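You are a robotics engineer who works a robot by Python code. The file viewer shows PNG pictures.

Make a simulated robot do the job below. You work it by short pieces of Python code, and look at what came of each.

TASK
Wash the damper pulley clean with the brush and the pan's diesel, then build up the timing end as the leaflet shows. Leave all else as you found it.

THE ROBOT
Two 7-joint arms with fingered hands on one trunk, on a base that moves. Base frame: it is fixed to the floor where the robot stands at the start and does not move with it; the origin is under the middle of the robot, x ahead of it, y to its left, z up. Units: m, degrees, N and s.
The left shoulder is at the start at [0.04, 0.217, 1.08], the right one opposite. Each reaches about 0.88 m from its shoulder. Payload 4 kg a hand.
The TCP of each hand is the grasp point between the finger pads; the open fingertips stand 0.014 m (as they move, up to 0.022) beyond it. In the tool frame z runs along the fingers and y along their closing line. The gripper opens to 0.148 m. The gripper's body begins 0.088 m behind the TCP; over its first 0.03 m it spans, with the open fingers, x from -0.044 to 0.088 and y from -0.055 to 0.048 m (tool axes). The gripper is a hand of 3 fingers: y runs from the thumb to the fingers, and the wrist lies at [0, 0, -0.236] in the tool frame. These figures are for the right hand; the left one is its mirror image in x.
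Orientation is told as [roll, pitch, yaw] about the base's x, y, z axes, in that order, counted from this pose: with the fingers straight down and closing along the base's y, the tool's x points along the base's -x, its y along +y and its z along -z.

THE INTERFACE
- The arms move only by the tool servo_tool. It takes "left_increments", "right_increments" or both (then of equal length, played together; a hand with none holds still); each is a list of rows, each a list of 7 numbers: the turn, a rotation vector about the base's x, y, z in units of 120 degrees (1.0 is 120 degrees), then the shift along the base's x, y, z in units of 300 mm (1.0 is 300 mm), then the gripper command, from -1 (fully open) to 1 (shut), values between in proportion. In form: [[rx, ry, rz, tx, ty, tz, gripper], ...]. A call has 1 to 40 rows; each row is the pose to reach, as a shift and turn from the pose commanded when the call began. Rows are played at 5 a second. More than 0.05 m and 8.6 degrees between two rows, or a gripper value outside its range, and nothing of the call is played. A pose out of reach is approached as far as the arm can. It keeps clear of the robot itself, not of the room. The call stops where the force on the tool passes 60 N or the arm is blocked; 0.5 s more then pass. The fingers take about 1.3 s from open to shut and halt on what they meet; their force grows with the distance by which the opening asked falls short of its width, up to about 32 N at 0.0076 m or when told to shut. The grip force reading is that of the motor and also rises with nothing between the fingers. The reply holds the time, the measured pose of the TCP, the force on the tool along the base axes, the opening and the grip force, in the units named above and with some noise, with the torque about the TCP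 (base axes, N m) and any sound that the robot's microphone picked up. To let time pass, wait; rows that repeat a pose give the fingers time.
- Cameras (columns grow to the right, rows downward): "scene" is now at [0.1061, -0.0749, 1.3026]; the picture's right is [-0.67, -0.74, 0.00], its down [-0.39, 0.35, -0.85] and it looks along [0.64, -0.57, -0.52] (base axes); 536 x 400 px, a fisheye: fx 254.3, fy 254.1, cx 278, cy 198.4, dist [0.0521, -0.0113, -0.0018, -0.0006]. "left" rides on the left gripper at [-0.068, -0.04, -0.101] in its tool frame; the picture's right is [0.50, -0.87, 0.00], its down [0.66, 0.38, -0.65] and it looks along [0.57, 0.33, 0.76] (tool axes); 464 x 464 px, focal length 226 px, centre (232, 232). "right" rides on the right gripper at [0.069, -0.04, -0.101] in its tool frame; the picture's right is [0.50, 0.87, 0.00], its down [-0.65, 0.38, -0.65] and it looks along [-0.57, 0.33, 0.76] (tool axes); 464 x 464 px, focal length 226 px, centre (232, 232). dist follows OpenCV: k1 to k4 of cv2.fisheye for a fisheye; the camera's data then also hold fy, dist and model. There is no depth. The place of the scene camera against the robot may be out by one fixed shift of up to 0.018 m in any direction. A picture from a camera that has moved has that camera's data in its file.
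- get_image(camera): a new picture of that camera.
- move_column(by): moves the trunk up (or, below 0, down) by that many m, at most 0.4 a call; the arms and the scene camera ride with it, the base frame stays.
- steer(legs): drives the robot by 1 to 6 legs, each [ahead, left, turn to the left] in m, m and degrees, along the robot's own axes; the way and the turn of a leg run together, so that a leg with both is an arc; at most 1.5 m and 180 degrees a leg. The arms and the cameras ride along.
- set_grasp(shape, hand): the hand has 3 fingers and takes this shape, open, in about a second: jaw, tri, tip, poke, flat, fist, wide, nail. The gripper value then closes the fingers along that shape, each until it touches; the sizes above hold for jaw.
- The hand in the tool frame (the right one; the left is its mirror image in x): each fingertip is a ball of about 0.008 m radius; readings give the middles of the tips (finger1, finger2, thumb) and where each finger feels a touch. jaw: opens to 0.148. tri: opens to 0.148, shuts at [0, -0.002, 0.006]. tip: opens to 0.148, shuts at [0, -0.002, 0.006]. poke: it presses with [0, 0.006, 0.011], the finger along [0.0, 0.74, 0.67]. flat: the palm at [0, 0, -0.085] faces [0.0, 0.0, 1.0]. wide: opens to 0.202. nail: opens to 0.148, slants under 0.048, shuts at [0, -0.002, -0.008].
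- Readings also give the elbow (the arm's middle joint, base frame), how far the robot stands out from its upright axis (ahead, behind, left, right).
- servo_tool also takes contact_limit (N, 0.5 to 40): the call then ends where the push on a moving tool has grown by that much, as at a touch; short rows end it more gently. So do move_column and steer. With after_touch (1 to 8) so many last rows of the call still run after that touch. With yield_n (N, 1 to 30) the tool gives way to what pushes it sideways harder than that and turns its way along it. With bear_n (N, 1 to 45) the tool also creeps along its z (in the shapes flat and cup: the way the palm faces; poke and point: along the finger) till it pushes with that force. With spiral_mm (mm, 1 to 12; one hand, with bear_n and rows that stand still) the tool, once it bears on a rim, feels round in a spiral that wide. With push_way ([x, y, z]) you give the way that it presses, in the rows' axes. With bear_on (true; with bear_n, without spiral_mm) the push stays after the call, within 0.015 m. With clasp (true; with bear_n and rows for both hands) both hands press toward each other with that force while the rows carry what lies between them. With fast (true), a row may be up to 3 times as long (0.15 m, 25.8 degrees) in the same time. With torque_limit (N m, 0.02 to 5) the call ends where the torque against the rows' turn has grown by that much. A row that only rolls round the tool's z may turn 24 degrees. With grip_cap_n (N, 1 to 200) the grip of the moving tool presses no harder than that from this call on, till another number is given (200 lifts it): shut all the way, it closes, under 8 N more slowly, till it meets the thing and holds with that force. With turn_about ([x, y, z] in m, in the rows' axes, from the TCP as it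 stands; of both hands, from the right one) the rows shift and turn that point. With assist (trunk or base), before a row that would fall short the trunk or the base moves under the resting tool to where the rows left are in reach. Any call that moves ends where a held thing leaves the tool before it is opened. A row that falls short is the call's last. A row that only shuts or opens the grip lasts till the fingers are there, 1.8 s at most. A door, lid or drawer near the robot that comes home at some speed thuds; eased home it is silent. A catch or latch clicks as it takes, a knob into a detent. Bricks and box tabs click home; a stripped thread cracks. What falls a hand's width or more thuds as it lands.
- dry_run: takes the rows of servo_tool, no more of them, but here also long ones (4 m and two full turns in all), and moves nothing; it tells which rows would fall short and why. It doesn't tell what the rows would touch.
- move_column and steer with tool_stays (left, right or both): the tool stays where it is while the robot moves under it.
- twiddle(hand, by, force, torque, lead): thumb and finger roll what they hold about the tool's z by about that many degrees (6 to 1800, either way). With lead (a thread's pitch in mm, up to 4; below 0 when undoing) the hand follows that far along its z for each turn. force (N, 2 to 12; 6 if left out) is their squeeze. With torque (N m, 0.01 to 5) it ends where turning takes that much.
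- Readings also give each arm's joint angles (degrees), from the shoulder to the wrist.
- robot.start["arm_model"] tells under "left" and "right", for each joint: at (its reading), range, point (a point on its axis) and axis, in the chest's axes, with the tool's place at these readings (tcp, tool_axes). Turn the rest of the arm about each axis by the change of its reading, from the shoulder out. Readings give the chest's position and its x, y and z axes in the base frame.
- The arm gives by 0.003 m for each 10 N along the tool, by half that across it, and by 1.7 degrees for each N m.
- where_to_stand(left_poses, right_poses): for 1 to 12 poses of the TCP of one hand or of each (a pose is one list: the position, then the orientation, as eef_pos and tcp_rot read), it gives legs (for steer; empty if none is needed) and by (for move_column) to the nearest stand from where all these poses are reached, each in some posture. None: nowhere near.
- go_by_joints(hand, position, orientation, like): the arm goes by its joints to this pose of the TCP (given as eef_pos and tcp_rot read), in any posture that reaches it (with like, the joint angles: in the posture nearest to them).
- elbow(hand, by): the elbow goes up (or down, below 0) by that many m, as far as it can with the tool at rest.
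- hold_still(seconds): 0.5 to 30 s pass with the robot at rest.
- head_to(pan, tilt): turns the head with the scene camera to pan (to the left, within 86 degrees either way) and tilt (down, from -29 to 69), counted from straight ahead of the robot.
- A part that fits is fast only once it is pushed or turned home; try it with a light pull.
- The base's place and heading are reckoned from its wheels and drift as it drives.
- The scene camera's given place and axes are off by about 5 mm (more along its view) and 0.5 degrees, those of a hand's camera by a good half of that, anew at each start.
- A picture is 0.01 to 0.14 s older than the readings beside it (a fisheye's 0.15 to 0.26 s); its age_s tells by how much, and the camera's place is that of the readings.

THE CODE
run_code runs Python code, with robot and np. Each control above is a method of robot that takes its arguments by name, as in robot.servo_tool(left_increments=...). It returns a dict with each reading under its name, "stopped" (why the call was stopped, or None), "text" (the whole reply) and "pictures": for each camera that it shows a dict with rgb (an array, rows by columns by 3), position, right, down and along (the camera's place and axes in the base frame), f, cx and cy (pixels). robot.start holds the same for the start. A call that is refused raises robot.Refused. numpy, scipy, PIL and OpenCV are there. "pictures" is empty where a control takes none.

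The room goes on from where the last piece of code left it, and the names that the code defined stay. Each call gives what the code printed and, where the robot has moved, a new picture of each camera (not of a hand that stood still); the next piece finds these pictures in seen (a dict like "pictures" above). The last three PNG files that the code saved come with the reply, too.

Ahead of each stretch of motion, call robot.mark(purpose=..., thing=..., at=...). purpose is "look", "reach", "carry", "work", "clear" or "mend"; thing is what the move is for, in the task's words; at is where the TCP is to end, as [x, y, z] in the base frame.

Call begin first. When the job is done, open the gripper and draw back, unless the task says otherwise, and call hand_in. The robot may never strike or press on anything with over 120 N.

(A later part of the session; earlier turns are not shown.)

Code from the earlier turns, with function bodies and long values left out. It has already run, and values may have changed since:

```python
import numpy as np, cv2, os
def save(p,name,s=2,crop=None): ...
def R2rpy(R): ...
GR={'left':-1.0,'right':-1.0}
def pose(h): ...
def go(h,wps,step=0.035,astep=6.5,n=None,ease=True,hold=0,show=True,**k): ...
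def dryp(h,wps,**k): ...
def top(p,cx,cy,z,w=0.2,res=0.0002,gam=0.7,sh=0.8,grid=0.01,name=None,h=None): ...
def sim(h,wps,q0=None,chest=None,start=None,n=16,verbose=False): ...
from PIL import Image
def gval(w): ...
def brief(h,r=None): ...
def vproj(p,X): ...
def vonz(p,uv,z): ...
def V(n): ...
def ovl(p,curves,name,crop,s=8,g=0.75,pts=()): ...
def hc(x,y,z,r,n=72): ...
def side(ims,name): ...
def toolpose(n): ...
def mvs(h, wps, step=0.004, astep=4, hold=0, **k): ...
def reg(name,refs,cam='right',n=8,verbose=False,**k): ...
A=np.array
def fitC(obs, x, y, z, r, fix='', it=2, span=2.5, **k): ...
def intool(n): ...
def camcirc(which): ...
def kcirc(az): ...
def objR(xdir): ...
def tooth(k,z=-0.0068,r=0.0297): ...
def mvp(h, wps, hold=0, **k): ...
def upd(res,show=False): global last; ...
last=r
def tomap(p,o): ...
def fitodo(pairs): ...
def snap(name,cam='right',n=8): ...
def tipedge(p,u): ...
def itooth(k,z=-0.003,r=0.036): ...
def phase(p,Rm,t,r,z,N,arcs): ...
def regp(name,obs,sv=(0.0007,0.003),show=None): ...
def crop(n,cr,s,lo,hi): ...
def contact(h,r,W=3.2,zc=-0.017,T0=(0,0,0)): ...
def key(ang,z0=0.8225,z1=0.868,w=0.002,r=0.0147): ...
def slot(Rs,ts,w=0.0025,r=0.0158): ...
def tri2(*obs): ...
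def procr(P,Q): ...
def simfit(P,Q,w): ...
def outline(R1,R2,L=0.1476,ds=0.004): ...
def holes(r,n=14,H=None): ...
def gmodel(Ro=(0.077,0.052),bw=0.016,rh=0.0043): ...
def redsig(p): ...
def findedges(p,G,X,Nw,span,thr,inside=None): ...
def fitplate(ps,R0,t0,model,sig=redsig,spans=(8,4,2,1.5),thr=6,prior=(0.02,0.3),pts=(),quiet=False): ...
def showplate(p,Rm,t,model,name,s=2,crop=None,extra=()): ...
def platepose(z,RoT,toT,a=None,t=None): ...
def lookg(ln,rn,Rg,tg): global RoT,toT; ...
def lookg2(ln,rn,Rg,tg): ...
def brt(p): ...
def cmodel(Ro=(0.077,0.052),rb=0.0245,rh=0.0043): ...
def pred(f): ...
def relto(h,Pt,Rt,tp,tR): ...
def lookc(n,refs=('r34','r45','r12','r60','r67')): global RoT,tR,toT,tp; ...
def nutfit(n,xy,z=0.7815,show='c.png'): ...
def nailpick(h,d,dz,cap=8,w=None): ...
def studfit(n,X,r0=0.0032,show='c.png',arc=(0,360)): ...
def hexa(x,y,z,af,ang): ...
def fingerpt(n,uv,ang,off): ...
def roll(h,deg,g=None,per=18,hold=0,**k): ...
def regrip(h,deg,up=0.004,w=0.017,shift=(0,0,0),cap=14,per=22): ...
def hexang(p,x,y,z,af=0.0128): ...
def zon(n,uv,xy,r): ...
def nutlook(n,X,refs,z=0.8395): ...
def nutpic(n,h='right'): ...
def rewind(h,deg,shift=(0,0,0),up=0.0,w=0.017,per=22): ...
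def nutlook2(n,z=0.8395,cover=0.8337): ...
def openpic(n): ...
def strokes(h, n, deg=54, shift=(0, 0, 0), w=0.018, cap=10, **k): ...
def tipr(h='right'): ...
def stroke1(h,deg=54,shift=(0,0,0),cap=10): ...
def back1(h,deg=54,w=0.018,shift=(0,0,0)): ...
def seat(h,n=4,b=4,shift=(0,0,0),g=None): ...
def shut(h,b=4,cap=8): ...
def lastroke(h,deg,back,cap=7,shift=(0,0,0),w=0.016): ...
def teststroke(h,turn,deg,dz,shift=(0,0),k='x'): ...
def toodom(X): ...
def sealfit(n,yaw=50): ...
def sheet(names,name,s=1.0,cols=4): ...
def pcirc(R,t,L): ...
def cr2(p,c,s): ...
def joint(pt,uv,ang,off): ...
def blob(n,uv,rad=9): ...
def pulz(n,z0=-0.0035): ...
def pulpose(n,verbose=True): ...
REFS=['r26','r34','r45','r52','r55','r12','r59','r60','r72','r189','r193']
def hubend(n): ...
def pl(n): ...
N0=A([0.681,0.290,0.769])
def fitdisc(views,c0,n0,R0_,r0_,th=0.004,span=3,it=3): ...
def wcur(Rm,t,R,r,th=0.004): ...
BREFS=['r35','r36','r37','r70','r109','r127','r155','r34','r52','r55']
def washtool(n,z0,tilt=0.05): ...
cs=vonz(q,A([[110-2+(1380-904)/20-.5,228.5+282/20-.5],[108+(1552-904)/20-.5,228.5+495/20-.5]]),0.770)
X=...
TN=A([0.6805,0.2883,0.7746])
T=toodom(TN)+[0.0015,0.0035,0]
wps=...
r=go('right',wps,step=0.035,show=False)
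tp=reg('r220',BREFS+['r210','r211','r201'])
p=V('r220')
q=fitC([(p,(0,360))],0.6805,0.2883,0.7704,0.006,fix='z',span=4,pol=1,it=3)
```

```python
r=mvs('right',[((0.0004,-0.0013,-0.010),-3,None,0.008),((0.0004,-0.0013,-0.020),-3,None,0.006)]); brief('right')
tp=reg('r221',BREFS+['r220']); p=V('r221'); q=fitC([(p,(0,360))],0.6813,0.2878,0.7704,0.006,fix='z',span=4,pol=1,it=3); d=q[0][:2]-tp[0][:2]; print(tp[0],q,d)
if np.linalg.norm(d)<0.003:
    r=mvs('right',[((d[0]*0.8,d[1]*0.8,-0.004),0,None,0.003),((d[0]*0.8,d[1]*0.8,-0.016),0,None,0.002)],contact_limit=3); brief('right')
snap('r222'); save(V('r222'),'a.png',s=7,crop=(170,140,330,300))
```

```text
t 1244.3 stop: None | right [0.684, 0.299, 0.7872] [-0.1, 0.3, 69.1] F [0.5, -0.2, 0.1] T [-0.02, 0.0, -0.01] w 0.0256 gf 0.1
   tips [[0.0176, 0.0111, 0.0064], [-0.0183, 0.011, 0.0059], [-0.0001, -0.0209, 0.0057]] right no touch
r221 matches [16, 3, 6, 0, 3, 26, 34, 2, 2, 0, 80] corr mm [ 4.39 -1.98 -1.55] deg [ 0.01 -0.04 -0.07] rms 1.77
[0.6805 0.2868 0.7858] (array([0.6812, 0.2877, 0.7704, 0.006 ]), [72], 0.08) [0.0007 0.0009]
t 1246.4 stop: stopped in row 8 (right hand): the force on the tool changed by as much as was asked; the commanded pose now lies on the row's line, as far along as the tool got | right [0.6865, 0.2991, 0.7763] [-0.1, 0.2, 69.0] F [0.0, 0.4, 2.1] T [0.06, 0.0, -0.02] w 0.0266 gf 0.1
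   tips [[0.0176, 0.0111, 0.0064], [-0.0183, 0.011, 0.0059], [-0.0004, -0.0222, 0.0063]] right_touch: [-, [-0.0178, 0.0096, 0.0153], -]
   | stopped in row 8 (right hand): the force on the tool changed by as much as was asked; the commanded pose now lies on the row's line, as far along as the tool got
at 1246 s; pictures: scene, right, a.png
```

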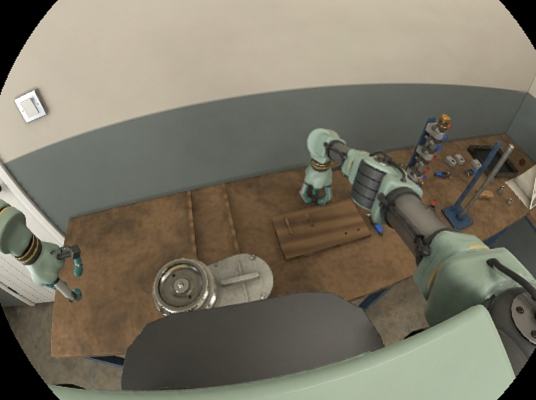

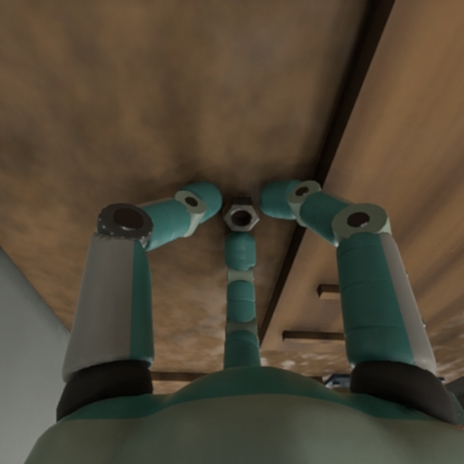

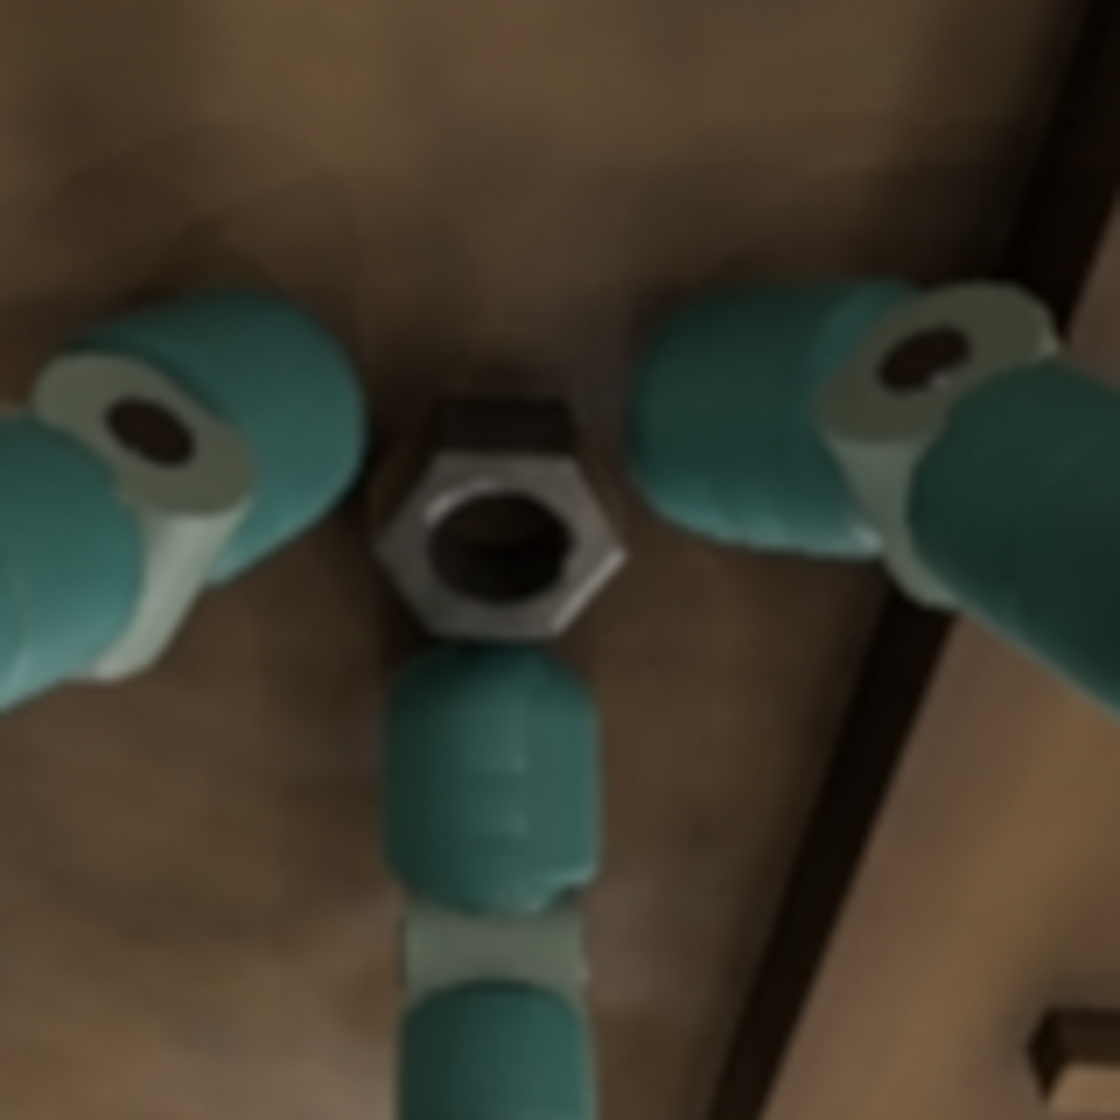

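```python
r=robot.servo_tool(right_increments=[[0,0,0,0,0,0,1]]*3,bear_n=3,grip_cap_n=10); GR['right']=1; upd(r,False); brief('right')
def nuttool(n,z0=0.0045,s=9):
    it=intool(n); q=fitC([(it,(0,360))],0,0,z0,0.006,fix='z',span=4,pol=1,it=3); print(n,'hole',np.round(q[0]*1000,2),q[1:])
    return ovl(it,[hexa(q[0][0],q[0][1],z0,0.019,30),hc(*q[0]),hexa(q[0][0],q[0][1],z0+0.0095,0.019,30)],None,(205,180,275,250),s=s,g=0.6)
snap('r223'); a=nuttool('r223')
robot.mark(purpose='carry',thing='pulley nut',at=[0.402,0.731,0.914])
r=mvs('right',[((0,0,0.012),0,None,0.006)]); brief('right')
snap('r224'); b=nuttool('r224'); side([a,b],'a.png')
```

```text
t 1248.5 stop: None | right [0.6886, 0.2999, 0.7742] [-0.1, 0.3, 69.0] F [-0.7, -0.5, 3.1] T [-0.04, 0.02, 0.02] w 0.0168 gf 10.4
   tips [[0.0133, 0.008, 0.0045], [-0.0135, 0.0082, 0.0048], [-0.0003, -0.0145, 0.0052]] right_touch: [[0.0095, 0.0051, 0.0046], [-0.0088, 0.006, 0.0069], [0.0001, -0.009, 0.0063]]
r223 hole [0.25 0.78 4.5  6.13] ([70], 0.09)
t 1249.5 stop: None | right [0.6854, 0.2997, 0.7849] [-0.2, 0.3, 69.0] F [0.5, 0.2, -0.6] T [0.01, -0.03, -0.03] w 0.0167 gf 9.3
   tips [[0.0133, 0.008, 0.0045], [-0.0135, 0.0082, 0.0048], [-0.0003, -0.0145, 0.0052]] right_touch: [[0.0084, 0.0055, 0.0058], [-0.0085, 0.0046, 0.005], [0.0008, -0.0088, 0.0056]]
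r224 hole [0.36 0.68 4.5  6.18] ([70], 0.08)
at 1249 s; pictures: scene, right, a.png
```

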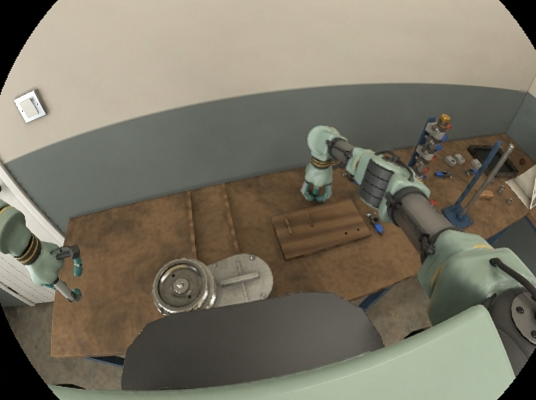

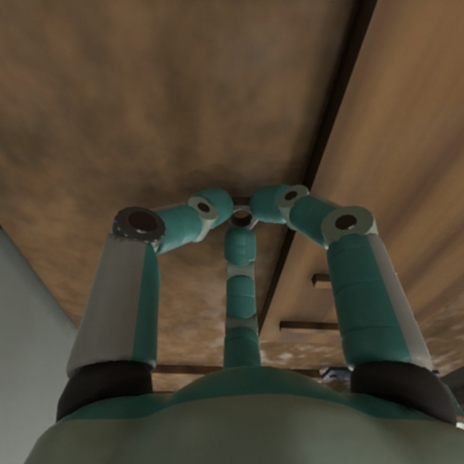

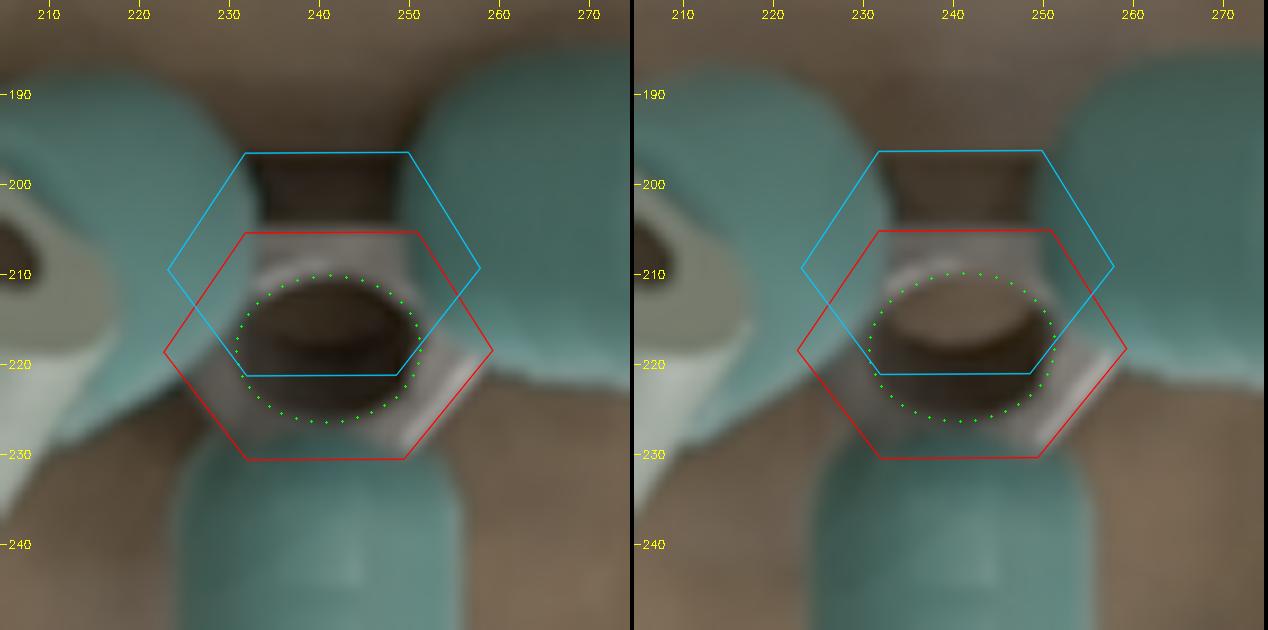

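```python
wps=[(A([0.655,0.34,0.86]),(0,0,82),1),(A([0.50,0.60,0.935]),(0,0,145),1),(A([0.4018,0.7316,0.924]),(0,0,186),1)]
sim('right',wps); print(dryp('right',wps))
r=go('right',wps,step=0.035,astep=7,show=False); brief('right'); print(last['right_joint angles'],[l for l in r['text'].split('\n') if 'allow' in l])
tp=reg('r225',REFS+['r202','r209','r215','r219']); print(tp[0],R2rpy(tp[1]))
b=nuttool('r225',s=12)
a=ovl(V('r225'),[hc(0.4002,0.7199,0.8863,0.019),hc(0.4002,0.7199,0.9003,0.0055),hc(0.4002,0.7199,0.892,0.0686,n=200)],None,(135,70,345,280),s=4)
side([a,b],'a.png')
```

```text
right end q [  69.   -9.  -87.   94.  111. -120. -134.] el [0.427 0.454 1.137] short 0.0 {'leaflet': 0.892, 'post': 0.387, 'pattern': 0.229}
every row is in reach
every row is in reach
right fingertips at the last pose, as now bent (base frame): [[0.415, 0.725, 0.919], [0.39, 0.723, 0.919], [0.4, 0.746, 0.919]]
t 1254.0 stop: None | right [0.3997, 0.733, 0.9243] [0.1, -0.4, -173.9] F [-0.1, 0.0, -0.5] T [-0.03, 0.01, 0.0] w 0.0164 gf 10.0
   tips [[0.0126, 0.0075, 0.0061], [-0.0135, 0.0082, 0.0048], [-0.0003, -0.0145, 0.0052]] right_touch: [[0.0082, 0.004, 0.0049], [-0.0097, 0.0055, 0.0053], [-0.0005, -0.0091, 0.0046]]
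[69.4, -9.7, -87.4, 94.1, 111.0, -120.0, -133.2] ["right joints allow a turn about the tool's z of: [330.0, -50.0]"]
r225 matches [28, 3, 27, 10, 0, 0, 10, 0, 4, 7, 31, 12, 18, 12, 13] corr mm [3.31 3.7  1.8 ] deg [-0.11 -0.32 -0.12] rms 1.21
[0.3973 0.7198 0.9255] [  -0.1023   -0.4387 -174.2689]
r225 hole [ 0.38 -0.12  4.5   6.25] ([72], 0.16)
at 1254 s; pictures: scene, right, a.png
```

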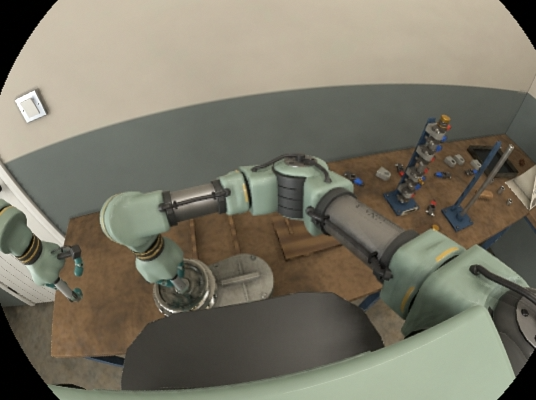

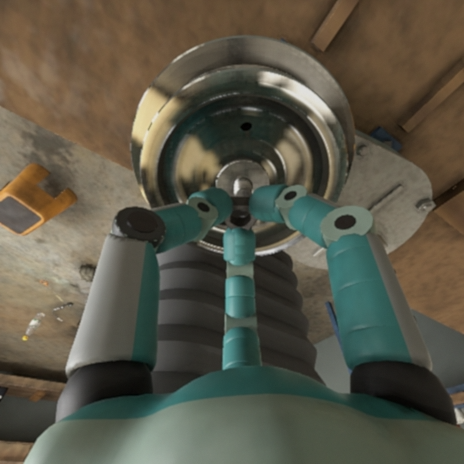

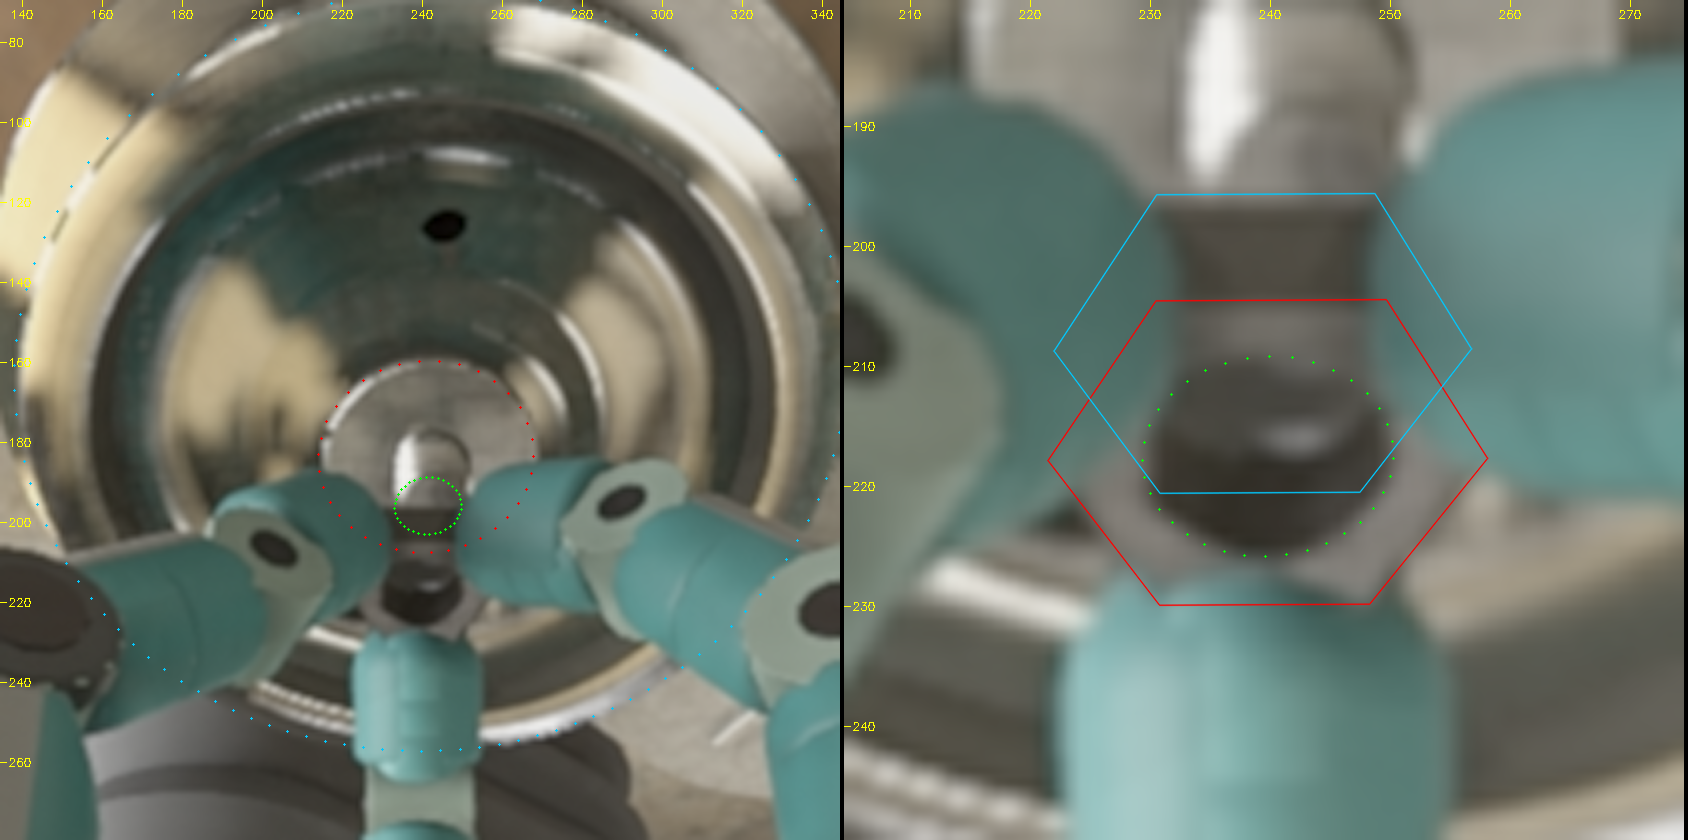

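```python
def axis_tool(n,show=True):
    it=intool(n); tp,Rt=toolpose(n)[:2]
    loc=lambda X:Rt.T@(A(X)-tp)
    cW=loc([0.4002,0.7199,0.8863]); cP=loc([0.4002,0.7199,0.892]); cT=loc([0.4002,0.7199,0.9003])
    P=fitC([(it,(-85,25)),(it,(110,140)),(it,(160,190))],*cP,0.0686,fix='r',span=3)
    W=fitC([(it,(-115,55))],*cW,0.0191,fix='zr',span=3)
    print('pred W',(cW*1000).round(1),'T',(cT*1000).round(1),'\npulley',(P[0]*1000).round(1),P[1:],'\nwasher',(W[0]*1000).round(1),W[1:])
    dz=P[0][2]-cP[2]
    W2=fitC([(it,(-115,55))],cW[0],cW[1],cW[2]+dz,0.0191,fix='zr',span=3); print('washer at pulley z',(W2[0]*1000).round(1),W2[1:])
    tipc=A([W[0][0],W[0][1],0])+(cT-cW)*[1,1,0]+[0,0,cT[2]]
    return ovl(it,[hc(*W[0]),hc(*tipc,0.0055),hc(*P[0],n=200)],None,(200,145,285,240),s=10),W[0],P[0]
a,W_,P_=axis_tool('r225'); Image.fromarray(a).save('a.png')
```

```text
pred W [ 3.2  0.3 39.2] T [ 3.1  0.2 25.2] 
pulley [ 2.9  0.7 34.3 68.6] ([56, 66, 27], 0.3) 
washer [ 3.8  0.8 39.2 19.1] ([72], 0.09)
washer at pulley z [ 3.6  1.  40.  19.1] ([72], 0.09)
at 1254 s; pictures: a.png
```

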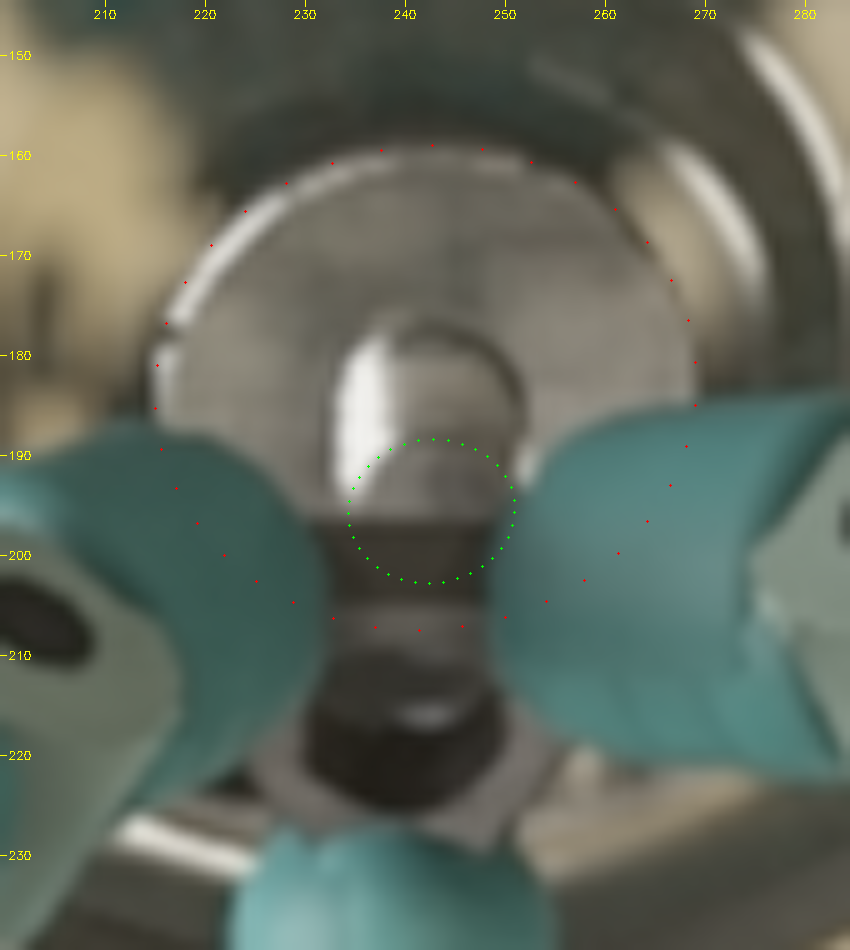

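```python
ax=-pose('right')[1][:,2]; rv=np.degrees(np.cross(ax,[0,0,1])); print(rv)
r=mvp('right',[((0.0032,-0.0003,-0.008),tuple(rv*0.8),None,0.003)],contact_limit=2.5); brief('right')
tp=reg('r226',REFS+['r202','r209','r215','r219','r225']); print(tp[0],R2rpy(tp[1]))
b=nuttool('r226',s=12); a,W_,P_=axis_tool('r226'); side([a,b],'a.png')
```

```text
[ 0.1419 -0.3871  0.    ]
t 1255.8 stop: None | right [0.4042, 0.7312, 0.9161] [0.3, 0.1, -173.8] F [0.1, 0.1, -0.4] T [-0.01, -0.01, 0.0] w 0.0164 gf 10.1
   tips [[0.0126, 0.0075, 0.0061], [-0.0135, 0.0082, 0.0048], [-0.0003, -0.0145, 0.0052]] right_touch: [[0.0079, 0.0041, 0.0044], [-0.0083, 0.0053, 0.0053], [0.0001, -0.0091, 0.0055]]
r226 matches [31, 3, 28, 10, 0, 0, 11, 0, 6, 11, 34, 11, 18, 11, 12, 80] corr mm [3.3  1.11 1.82] deg [-0.15 -0.27 -0.13] rms 0.95
[0.4016 0.719  0.9171] [   0.221    -0.0817 -174.1901]
r226 hole [ 0.37 -0.11  4.5   6.19] ([60], 0.12)
pred W [-1.3 -1.1 30.8] T [-1.3 -1.1 16.8] 
pulley [-1.6 -0.7 27.2 68.6] ([55, 65, 18], 0.27) 
washer [-0.8 -0.6 30.8 19.1] ([57], 0.08)
washer at pulley z [-1.6 -0.2 32.9 19.1] ([60], 0.08)
at 1256 s; pictures: scene, right, a.png
```

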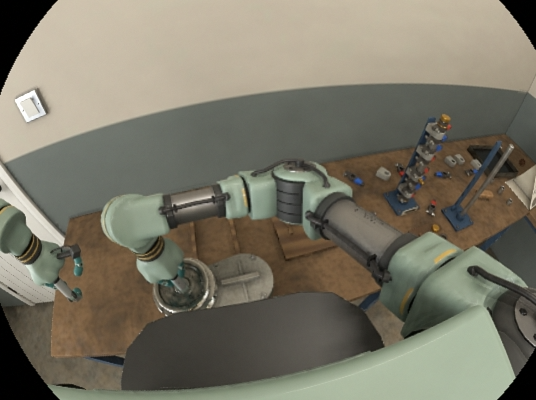

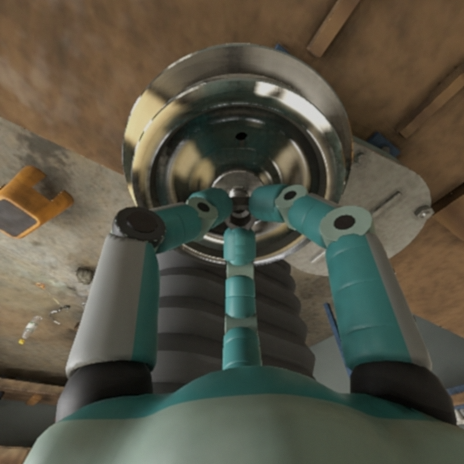

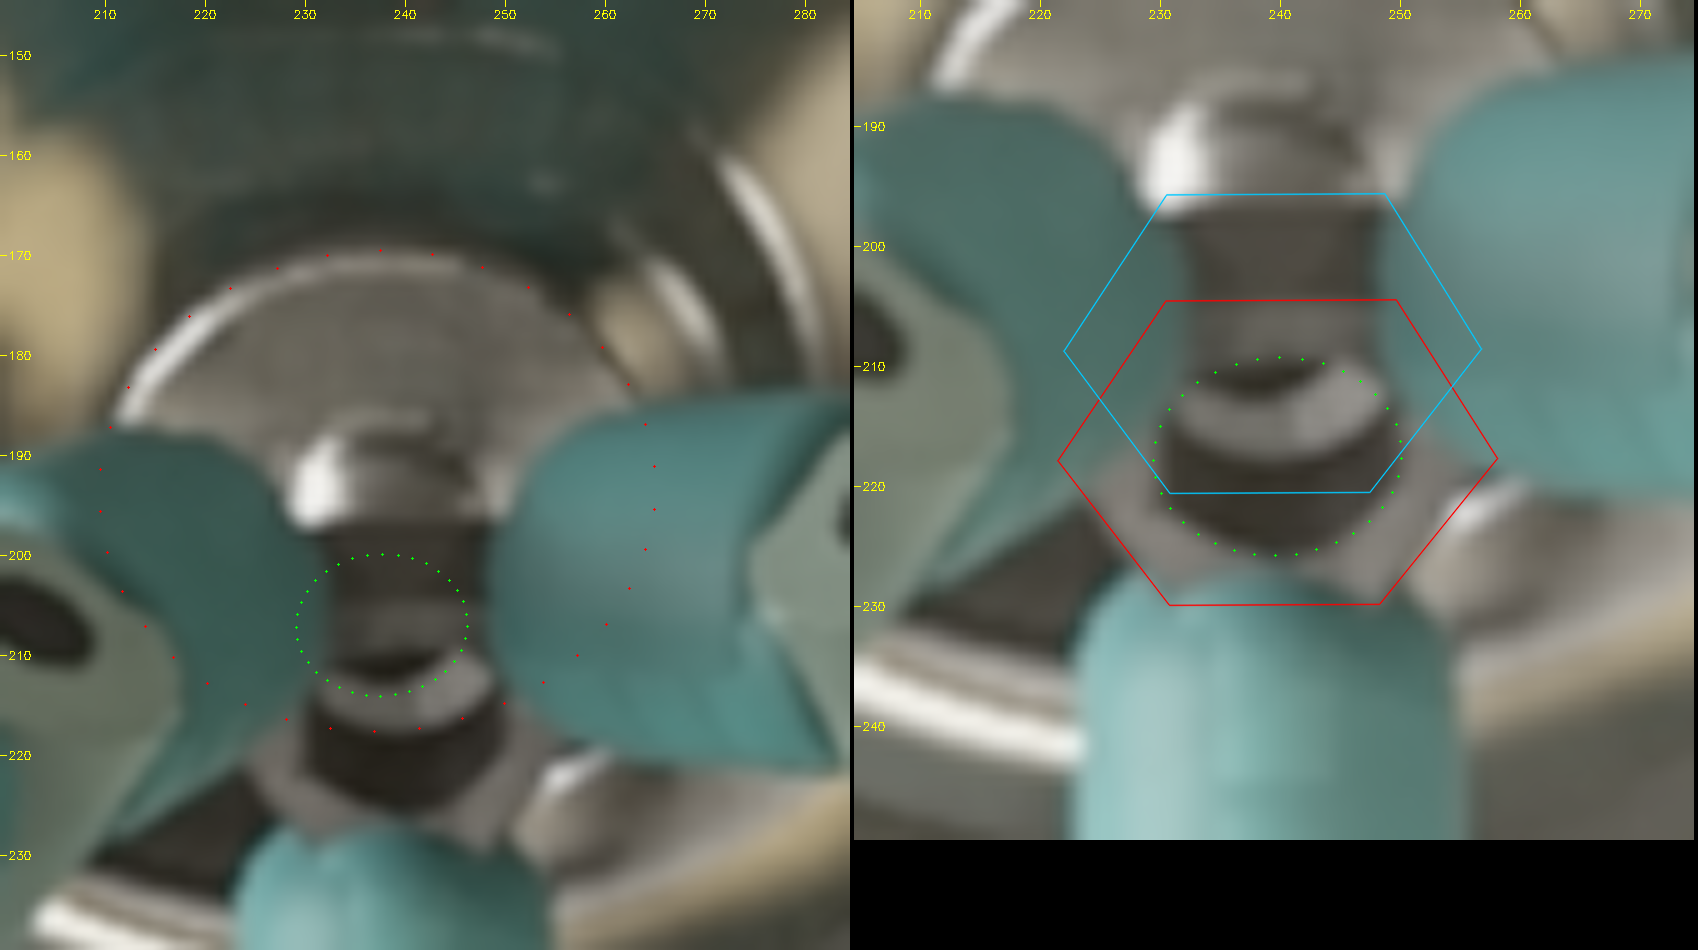

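```python
r=mvs('right',[((-0.0011,0.0005,-0.0005),0,None,0.0015),((-0.0011,0.0005,-0.010),0,None,0.0015)],contact_limit=2.5); brief('right')
tp=reg('r227',REFS+['r202','r209','r215','r219','r225']); print(tp[0],R2rpy(tp[1]))
b=nuttool('r227',s=12); a,W_,P_=axis_tool('r227'); side([a,b],'a.png')
```

```text
t 1258.1 stop: stopped in row 8 (right hand): the force on the tool changed by as much as was asked; the commanded pose now lies on the row's line, as far along as the tool got | right [0.4032, 0.7326, 0.9078] [0.3, 0.1, -173.8] F [0.6, 1.5, -1.3] T [0.01, -0.05, 0.01] w 0.0157 gf 10.0
   tips [[0.0126, 0.0075, 0.0061], [-0.0143, 0.007, 0.0058], [-0.0003, -0.0145, 0.0052]] right_touch: [[0.0078, 0.004, 0.0049], [-0.0091, 0.0053, 0.0062], [0.0001, -0.0084, 0.0051]]
   | stopped in row 8 (right hand): the force on the tool changed by as much as was asked; the commanded pose now lies on the row's line, as far along as the tool got
r227 matches [29, 3, 28, 10, 0, 0, 10, 0, 3, 9, 31, 8, 16, 9, 11, 80] corr mm [2.73 2.47 2.38] deg [-0.17 -0.18 -0.07] rms 0.94
[0.4008 0.7193 0.9081] [   0.2246   -0.0178 -174.1704]
r227 hole [ 0.58 -0.63  4.5   6.27] ([48], 0.14)
pred W [-0.5 -0.8 21.8] T [-0.5 -0.7  7.8] 
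pulley [ 0.3  0.8 19.1 68.6] ([57, 72, 36], 0.16) 
washer [ 0.1 -0.2 21.8 19.1] ([46], 0.1)
washer at pulley z [-1.1  0.6 24.8 19.1] ([47], 0.16)
at 1258 s; pictures: scene, right, a.png
```

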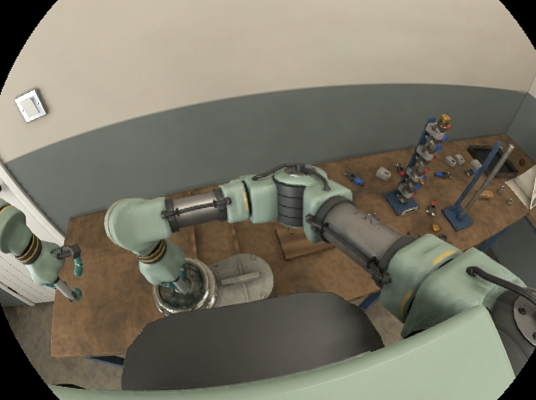

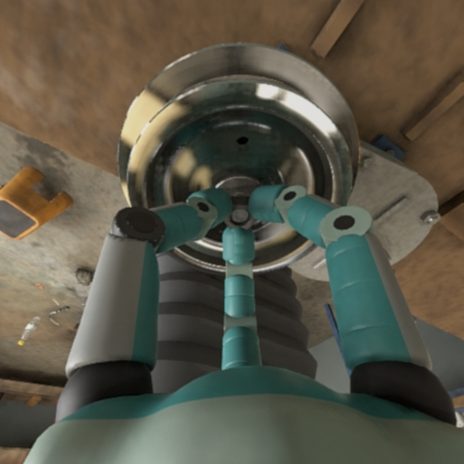

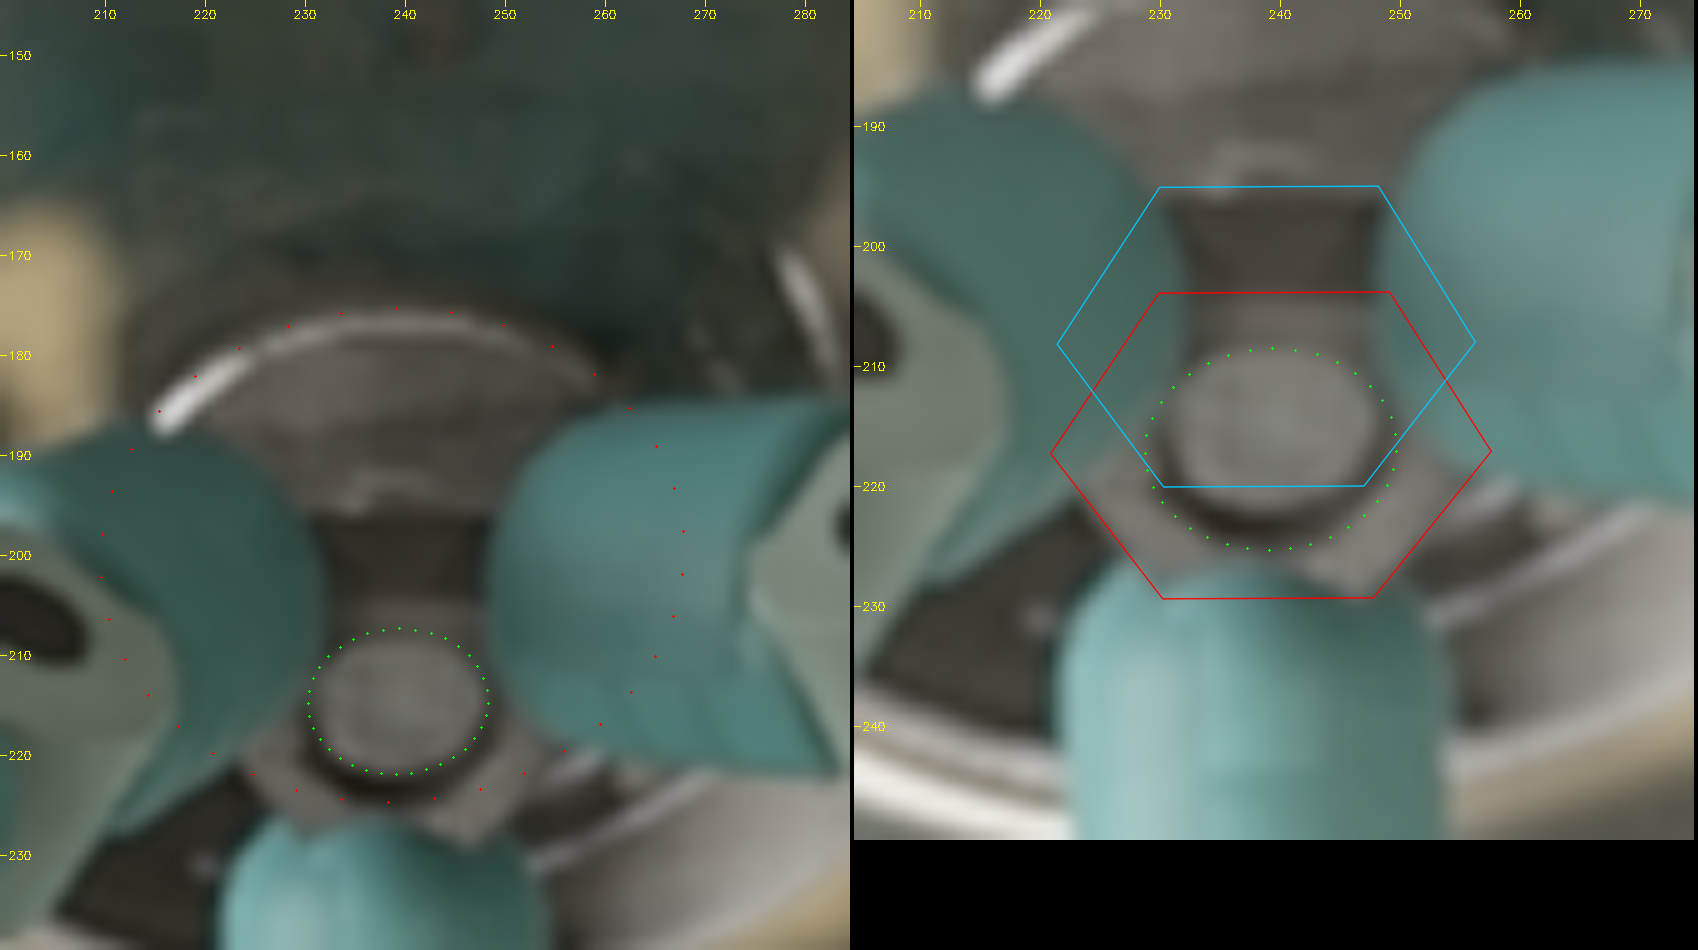

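```python
robot.mark(purpose='work',thing='pulley nut',at=[0.403,0.7325,0.901])
r=roll('right',-300,per=20,bear_n=2.5,torque_limit=0.3) if False else roll('right',-300,per=20,bear_n=2.5)
brief('right'); print(last['right_joint angles'])
def nview(n):
    tp=reg(n,REFS+['r202','r209','r215','r219']); print(tp[0],R2rpy(tp[1]).round(1))
    it=intool(n); Rt=tp[1]; cT=Rt.T@(A([0.4002,0.7199,0.9003])-tp[0]); print('tip in tool',(cT*1000).round(1))
    a=ovl(it,[hc(*cT,0.0055,n=30)],None,(205,180,275,250),s=12,g=0.7); b=crop(n,(205,180,275,250),12,10,150); side([a,b],'a.png')
nview('r228')
```

```text
t 1261.9 stop: None | right [0.4029, 0.7326, 0.905] [0.0, 0.0, -114.1] F [-2.0, 0.6, 0.8] T [-0.03, 0.02, 0.01] w 0.0162 gf 9.8
   tips [[0.0126, 0.0075, 0.0061], [-0.0139, 0.0057, 0.0058], [-0.0005, -0.0151, 0.0058]] right_touch: [[0.0079, 0.0036, 0.0052], [-0.0091, 0.004, 0.0054], [0.0, -0.0098, 0.0044]]
[99.1, -17.8, -122.0, 92.7, 116.0, -64.5, 146.9]
r228 matches [11, 8, 30, 6, 0, 6, 12, 7, 22, 10, 20, 12, 35, 20, 15] corr mm [-1.53  2.2   2.63] deg [-0.07 -0.08  0.01] rms 1.19
[0.4014 0.7193 0.9056] [  -0.1    0.  -114.4]
tip in tool [ 0.1 -1.3  5.3]
at 1262 s; pictures: scene, right, a.png
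```

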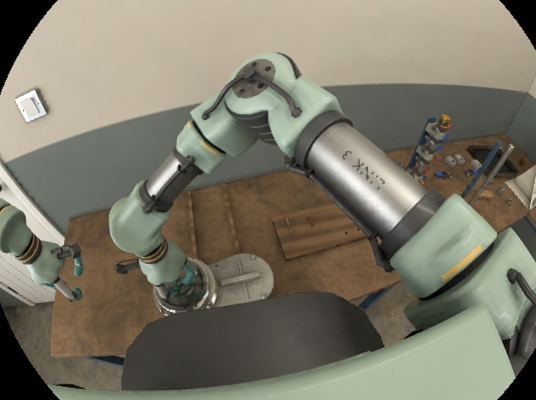

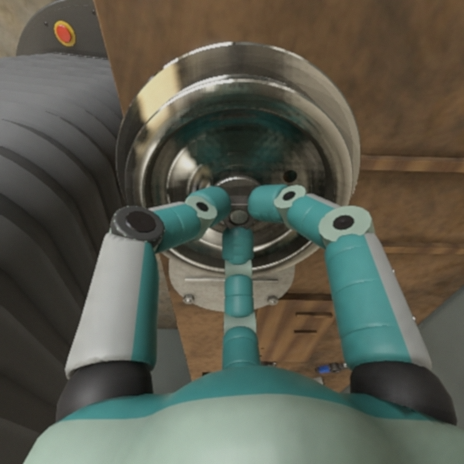

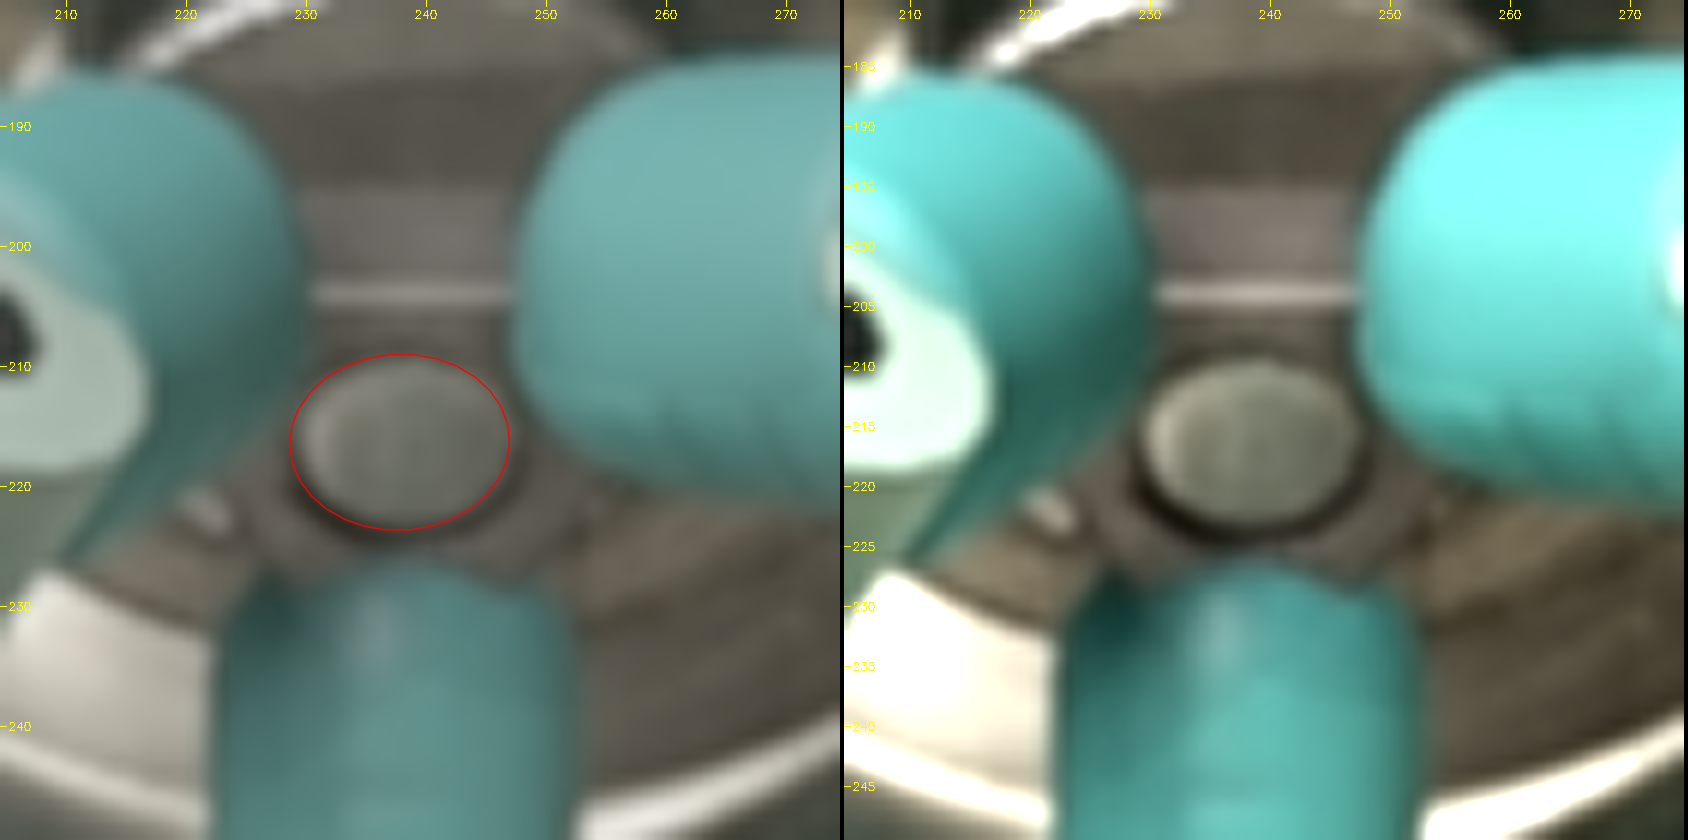

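```python
def rollz(h,deg,dz=0,per=22,hold=0,**k):
    n=max(1,int(np.ceil(abs(deg)/per))); g=GR[h]
    rows=[[0,0,deg/120*(i+1)/n,0,0,dz/0.3*(i+1)/n,g] for i in range(n)]; rows+=[rows[-1]]*hold
    r=robot.servo_tool(**{h+'_increments':rows},**k); return upd(r,False)
r=regrip('right',300,up=0,w=0.029,shift=(-0.0005,0,-0.0025),cap=12)
if not r['stopped']:
    r=rollz('right',-300,dz=-0.0008,torque_limit=0.25); brief('right')
nview('r229')
for n in ('r209','r219','r228','r229'):
    p=V(n); im=top(p,0.4002,0.7199,0.8805,w=0.1,res=0.0004,grid=None); globals()['_'+n]=im
side([globals()['_'+n] for n in ('r209','r219','r228','r229')],'b.png')
```

```text
t 1271.1 stop: None | right [0.4042, 0.7339, 0.901] [0.1, 0.2, -113.9] F [-1.2, 0.2, 0.8] T [-0.04, 0.02, -0.01] w 0.0148 gf 8.0
   tips [[0.0132, 0.007, 0.0053], [-0.014, 0.007, 0.006], [0.0005, -0.0155, 0.0061]] right_touch: [[0.0085, 0.0052, 0.0045], [-0.009, 0.0038, 0.0061], [0.0003, -0.0086, 0.0061]]
r229 matches [13, 8, 29, 3, 0, 7, 10, 7, 20, 8, 17, 10, 34, 19, 15] corr mm [-2.3   2.76  2.64] deg [ 0.02 -0.13 -0.02] rms 1.54
[0.4008 0.7194 0.9013] [  -0.     0.2 -114.2]
tip in tool [ 0.2 -0.8  1. ]
at 1271 s; pictures: scene, right, a.png, b.png
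```

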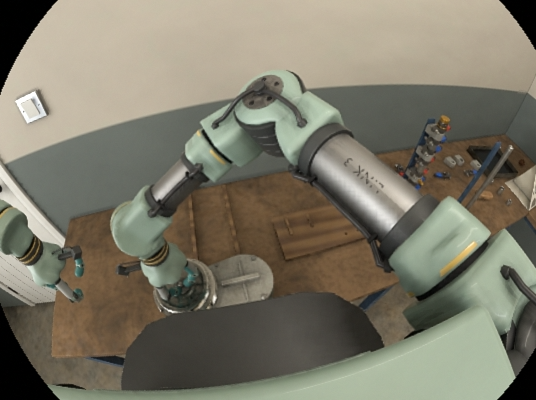

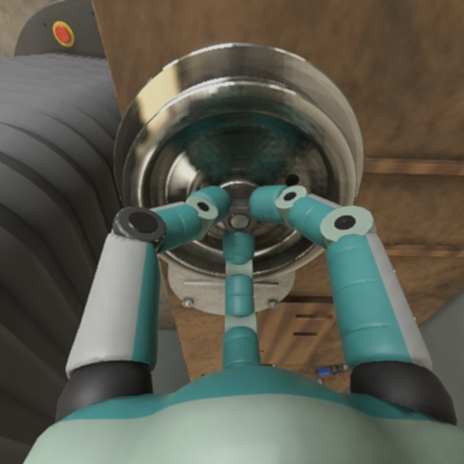

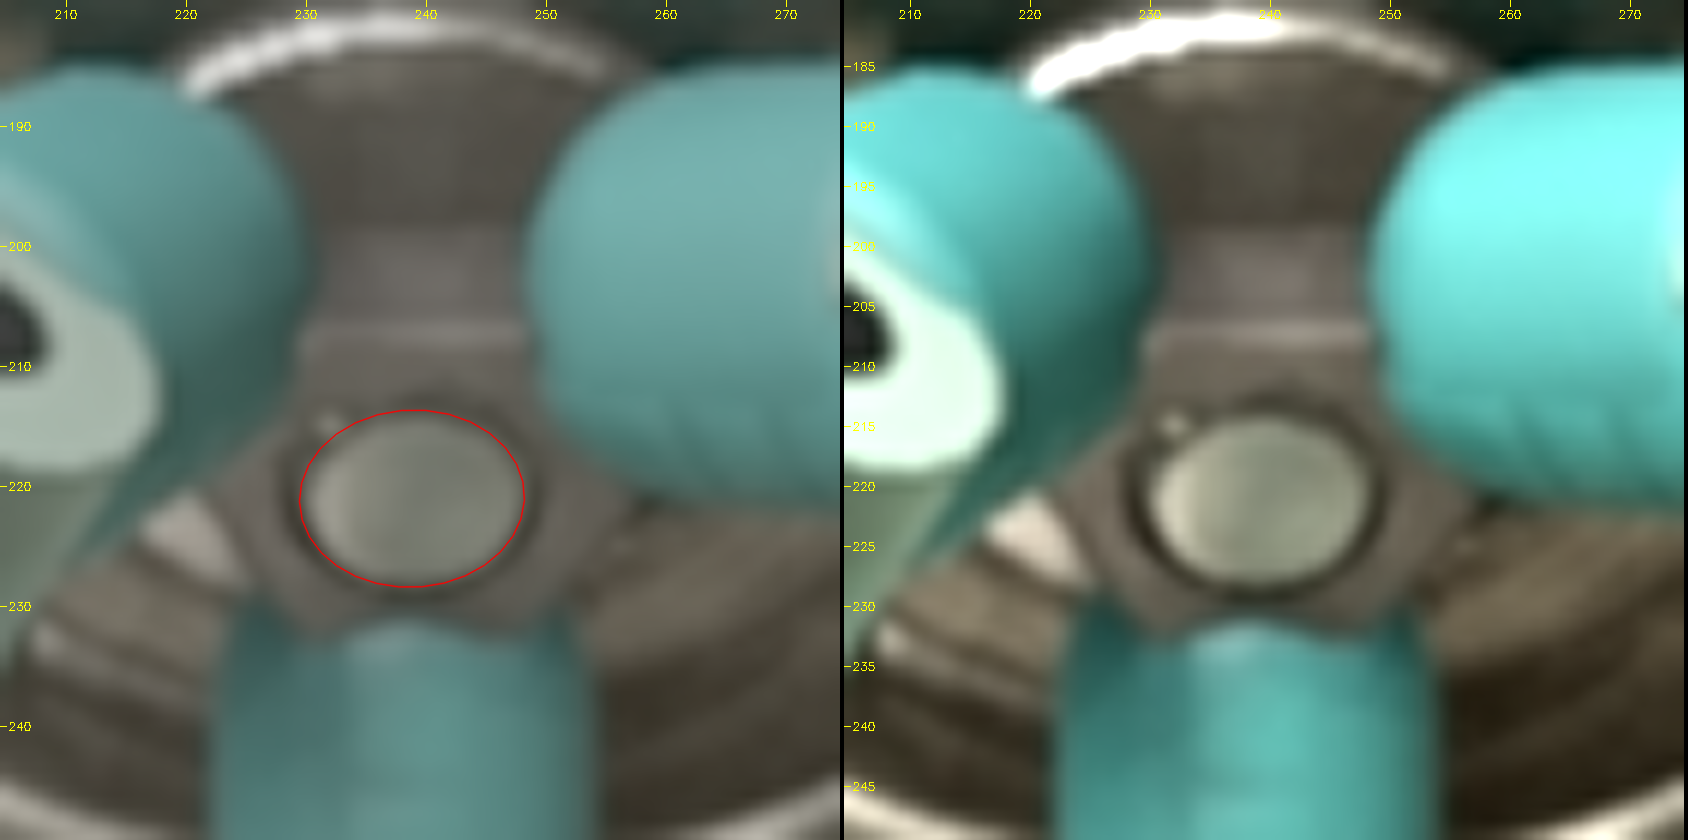

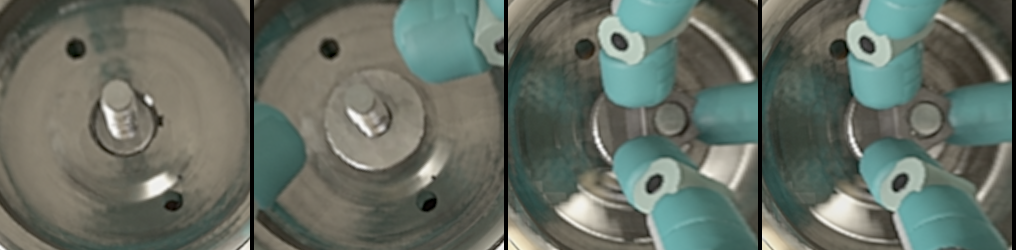

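```python
for k in range(2):
    r=regrip('right',300,up=0,w=0.029,shift=(0,0,0),cap=12)
    if r['stopped']: break
    r=rollz('right',-300,dz=0,torque_limit=0.2); brief('right')
    if r['stopped'] or not r.get('right_touch'): break
nview('r230')
```

```text
t 1279.8 stop: None | right [0.4019, 0.7308, 0.9005] [0.3, 0.0, -114.1] F [-2.7, 0.3, -0.4] T [-0.01, 0.1, 0.09] w 0.0155 gf 12.1
   tips [[0.0132, 0.0083, 0.0049], [-0.0138, 0.0069, 0.006], [0.0005, -0.0155, 0.0061]] right_touch: [[0.0083, 0.0055, 0.0048], [-0.0077, 0.0046, 0.0057], [0.0001, -0.0121, 0.009]]
t 1288.7 stop: None | right [0.4027, 0.7312, 0.9013] [-0.1, 0.0, -113.9] F [1.0, 2.4, 0.1] T [0.01, 0.02, 0.05] w 0.0145 gf 8.4
   tips [[0.0136, 0.0078, 0.0059], [-0.0136, 0.008, 0.0067], [0.0005, -0.0155, 0.0061]] right_touch: [[0.0079, 0.0049, 0.0058], [-0.0082, 0.0052, 0.0062], [-0.0001, -0.0113, 0.0074]]
r230 matches [12, 6, 26, 7, 0, 5, 11, 4, 20, 8, 16, 13, 32, 18, 14] corr mm [-2.22  2.2   2.74] deg [-0.03 -0.04  0.05] rms 1.86
[0.4005 0.719  0.901 ] [  -0.3    0.  -114.2]
tip in tool [ 0.7 -0.6  0.7]
at 1289 s; pictures: scene, a.png
```

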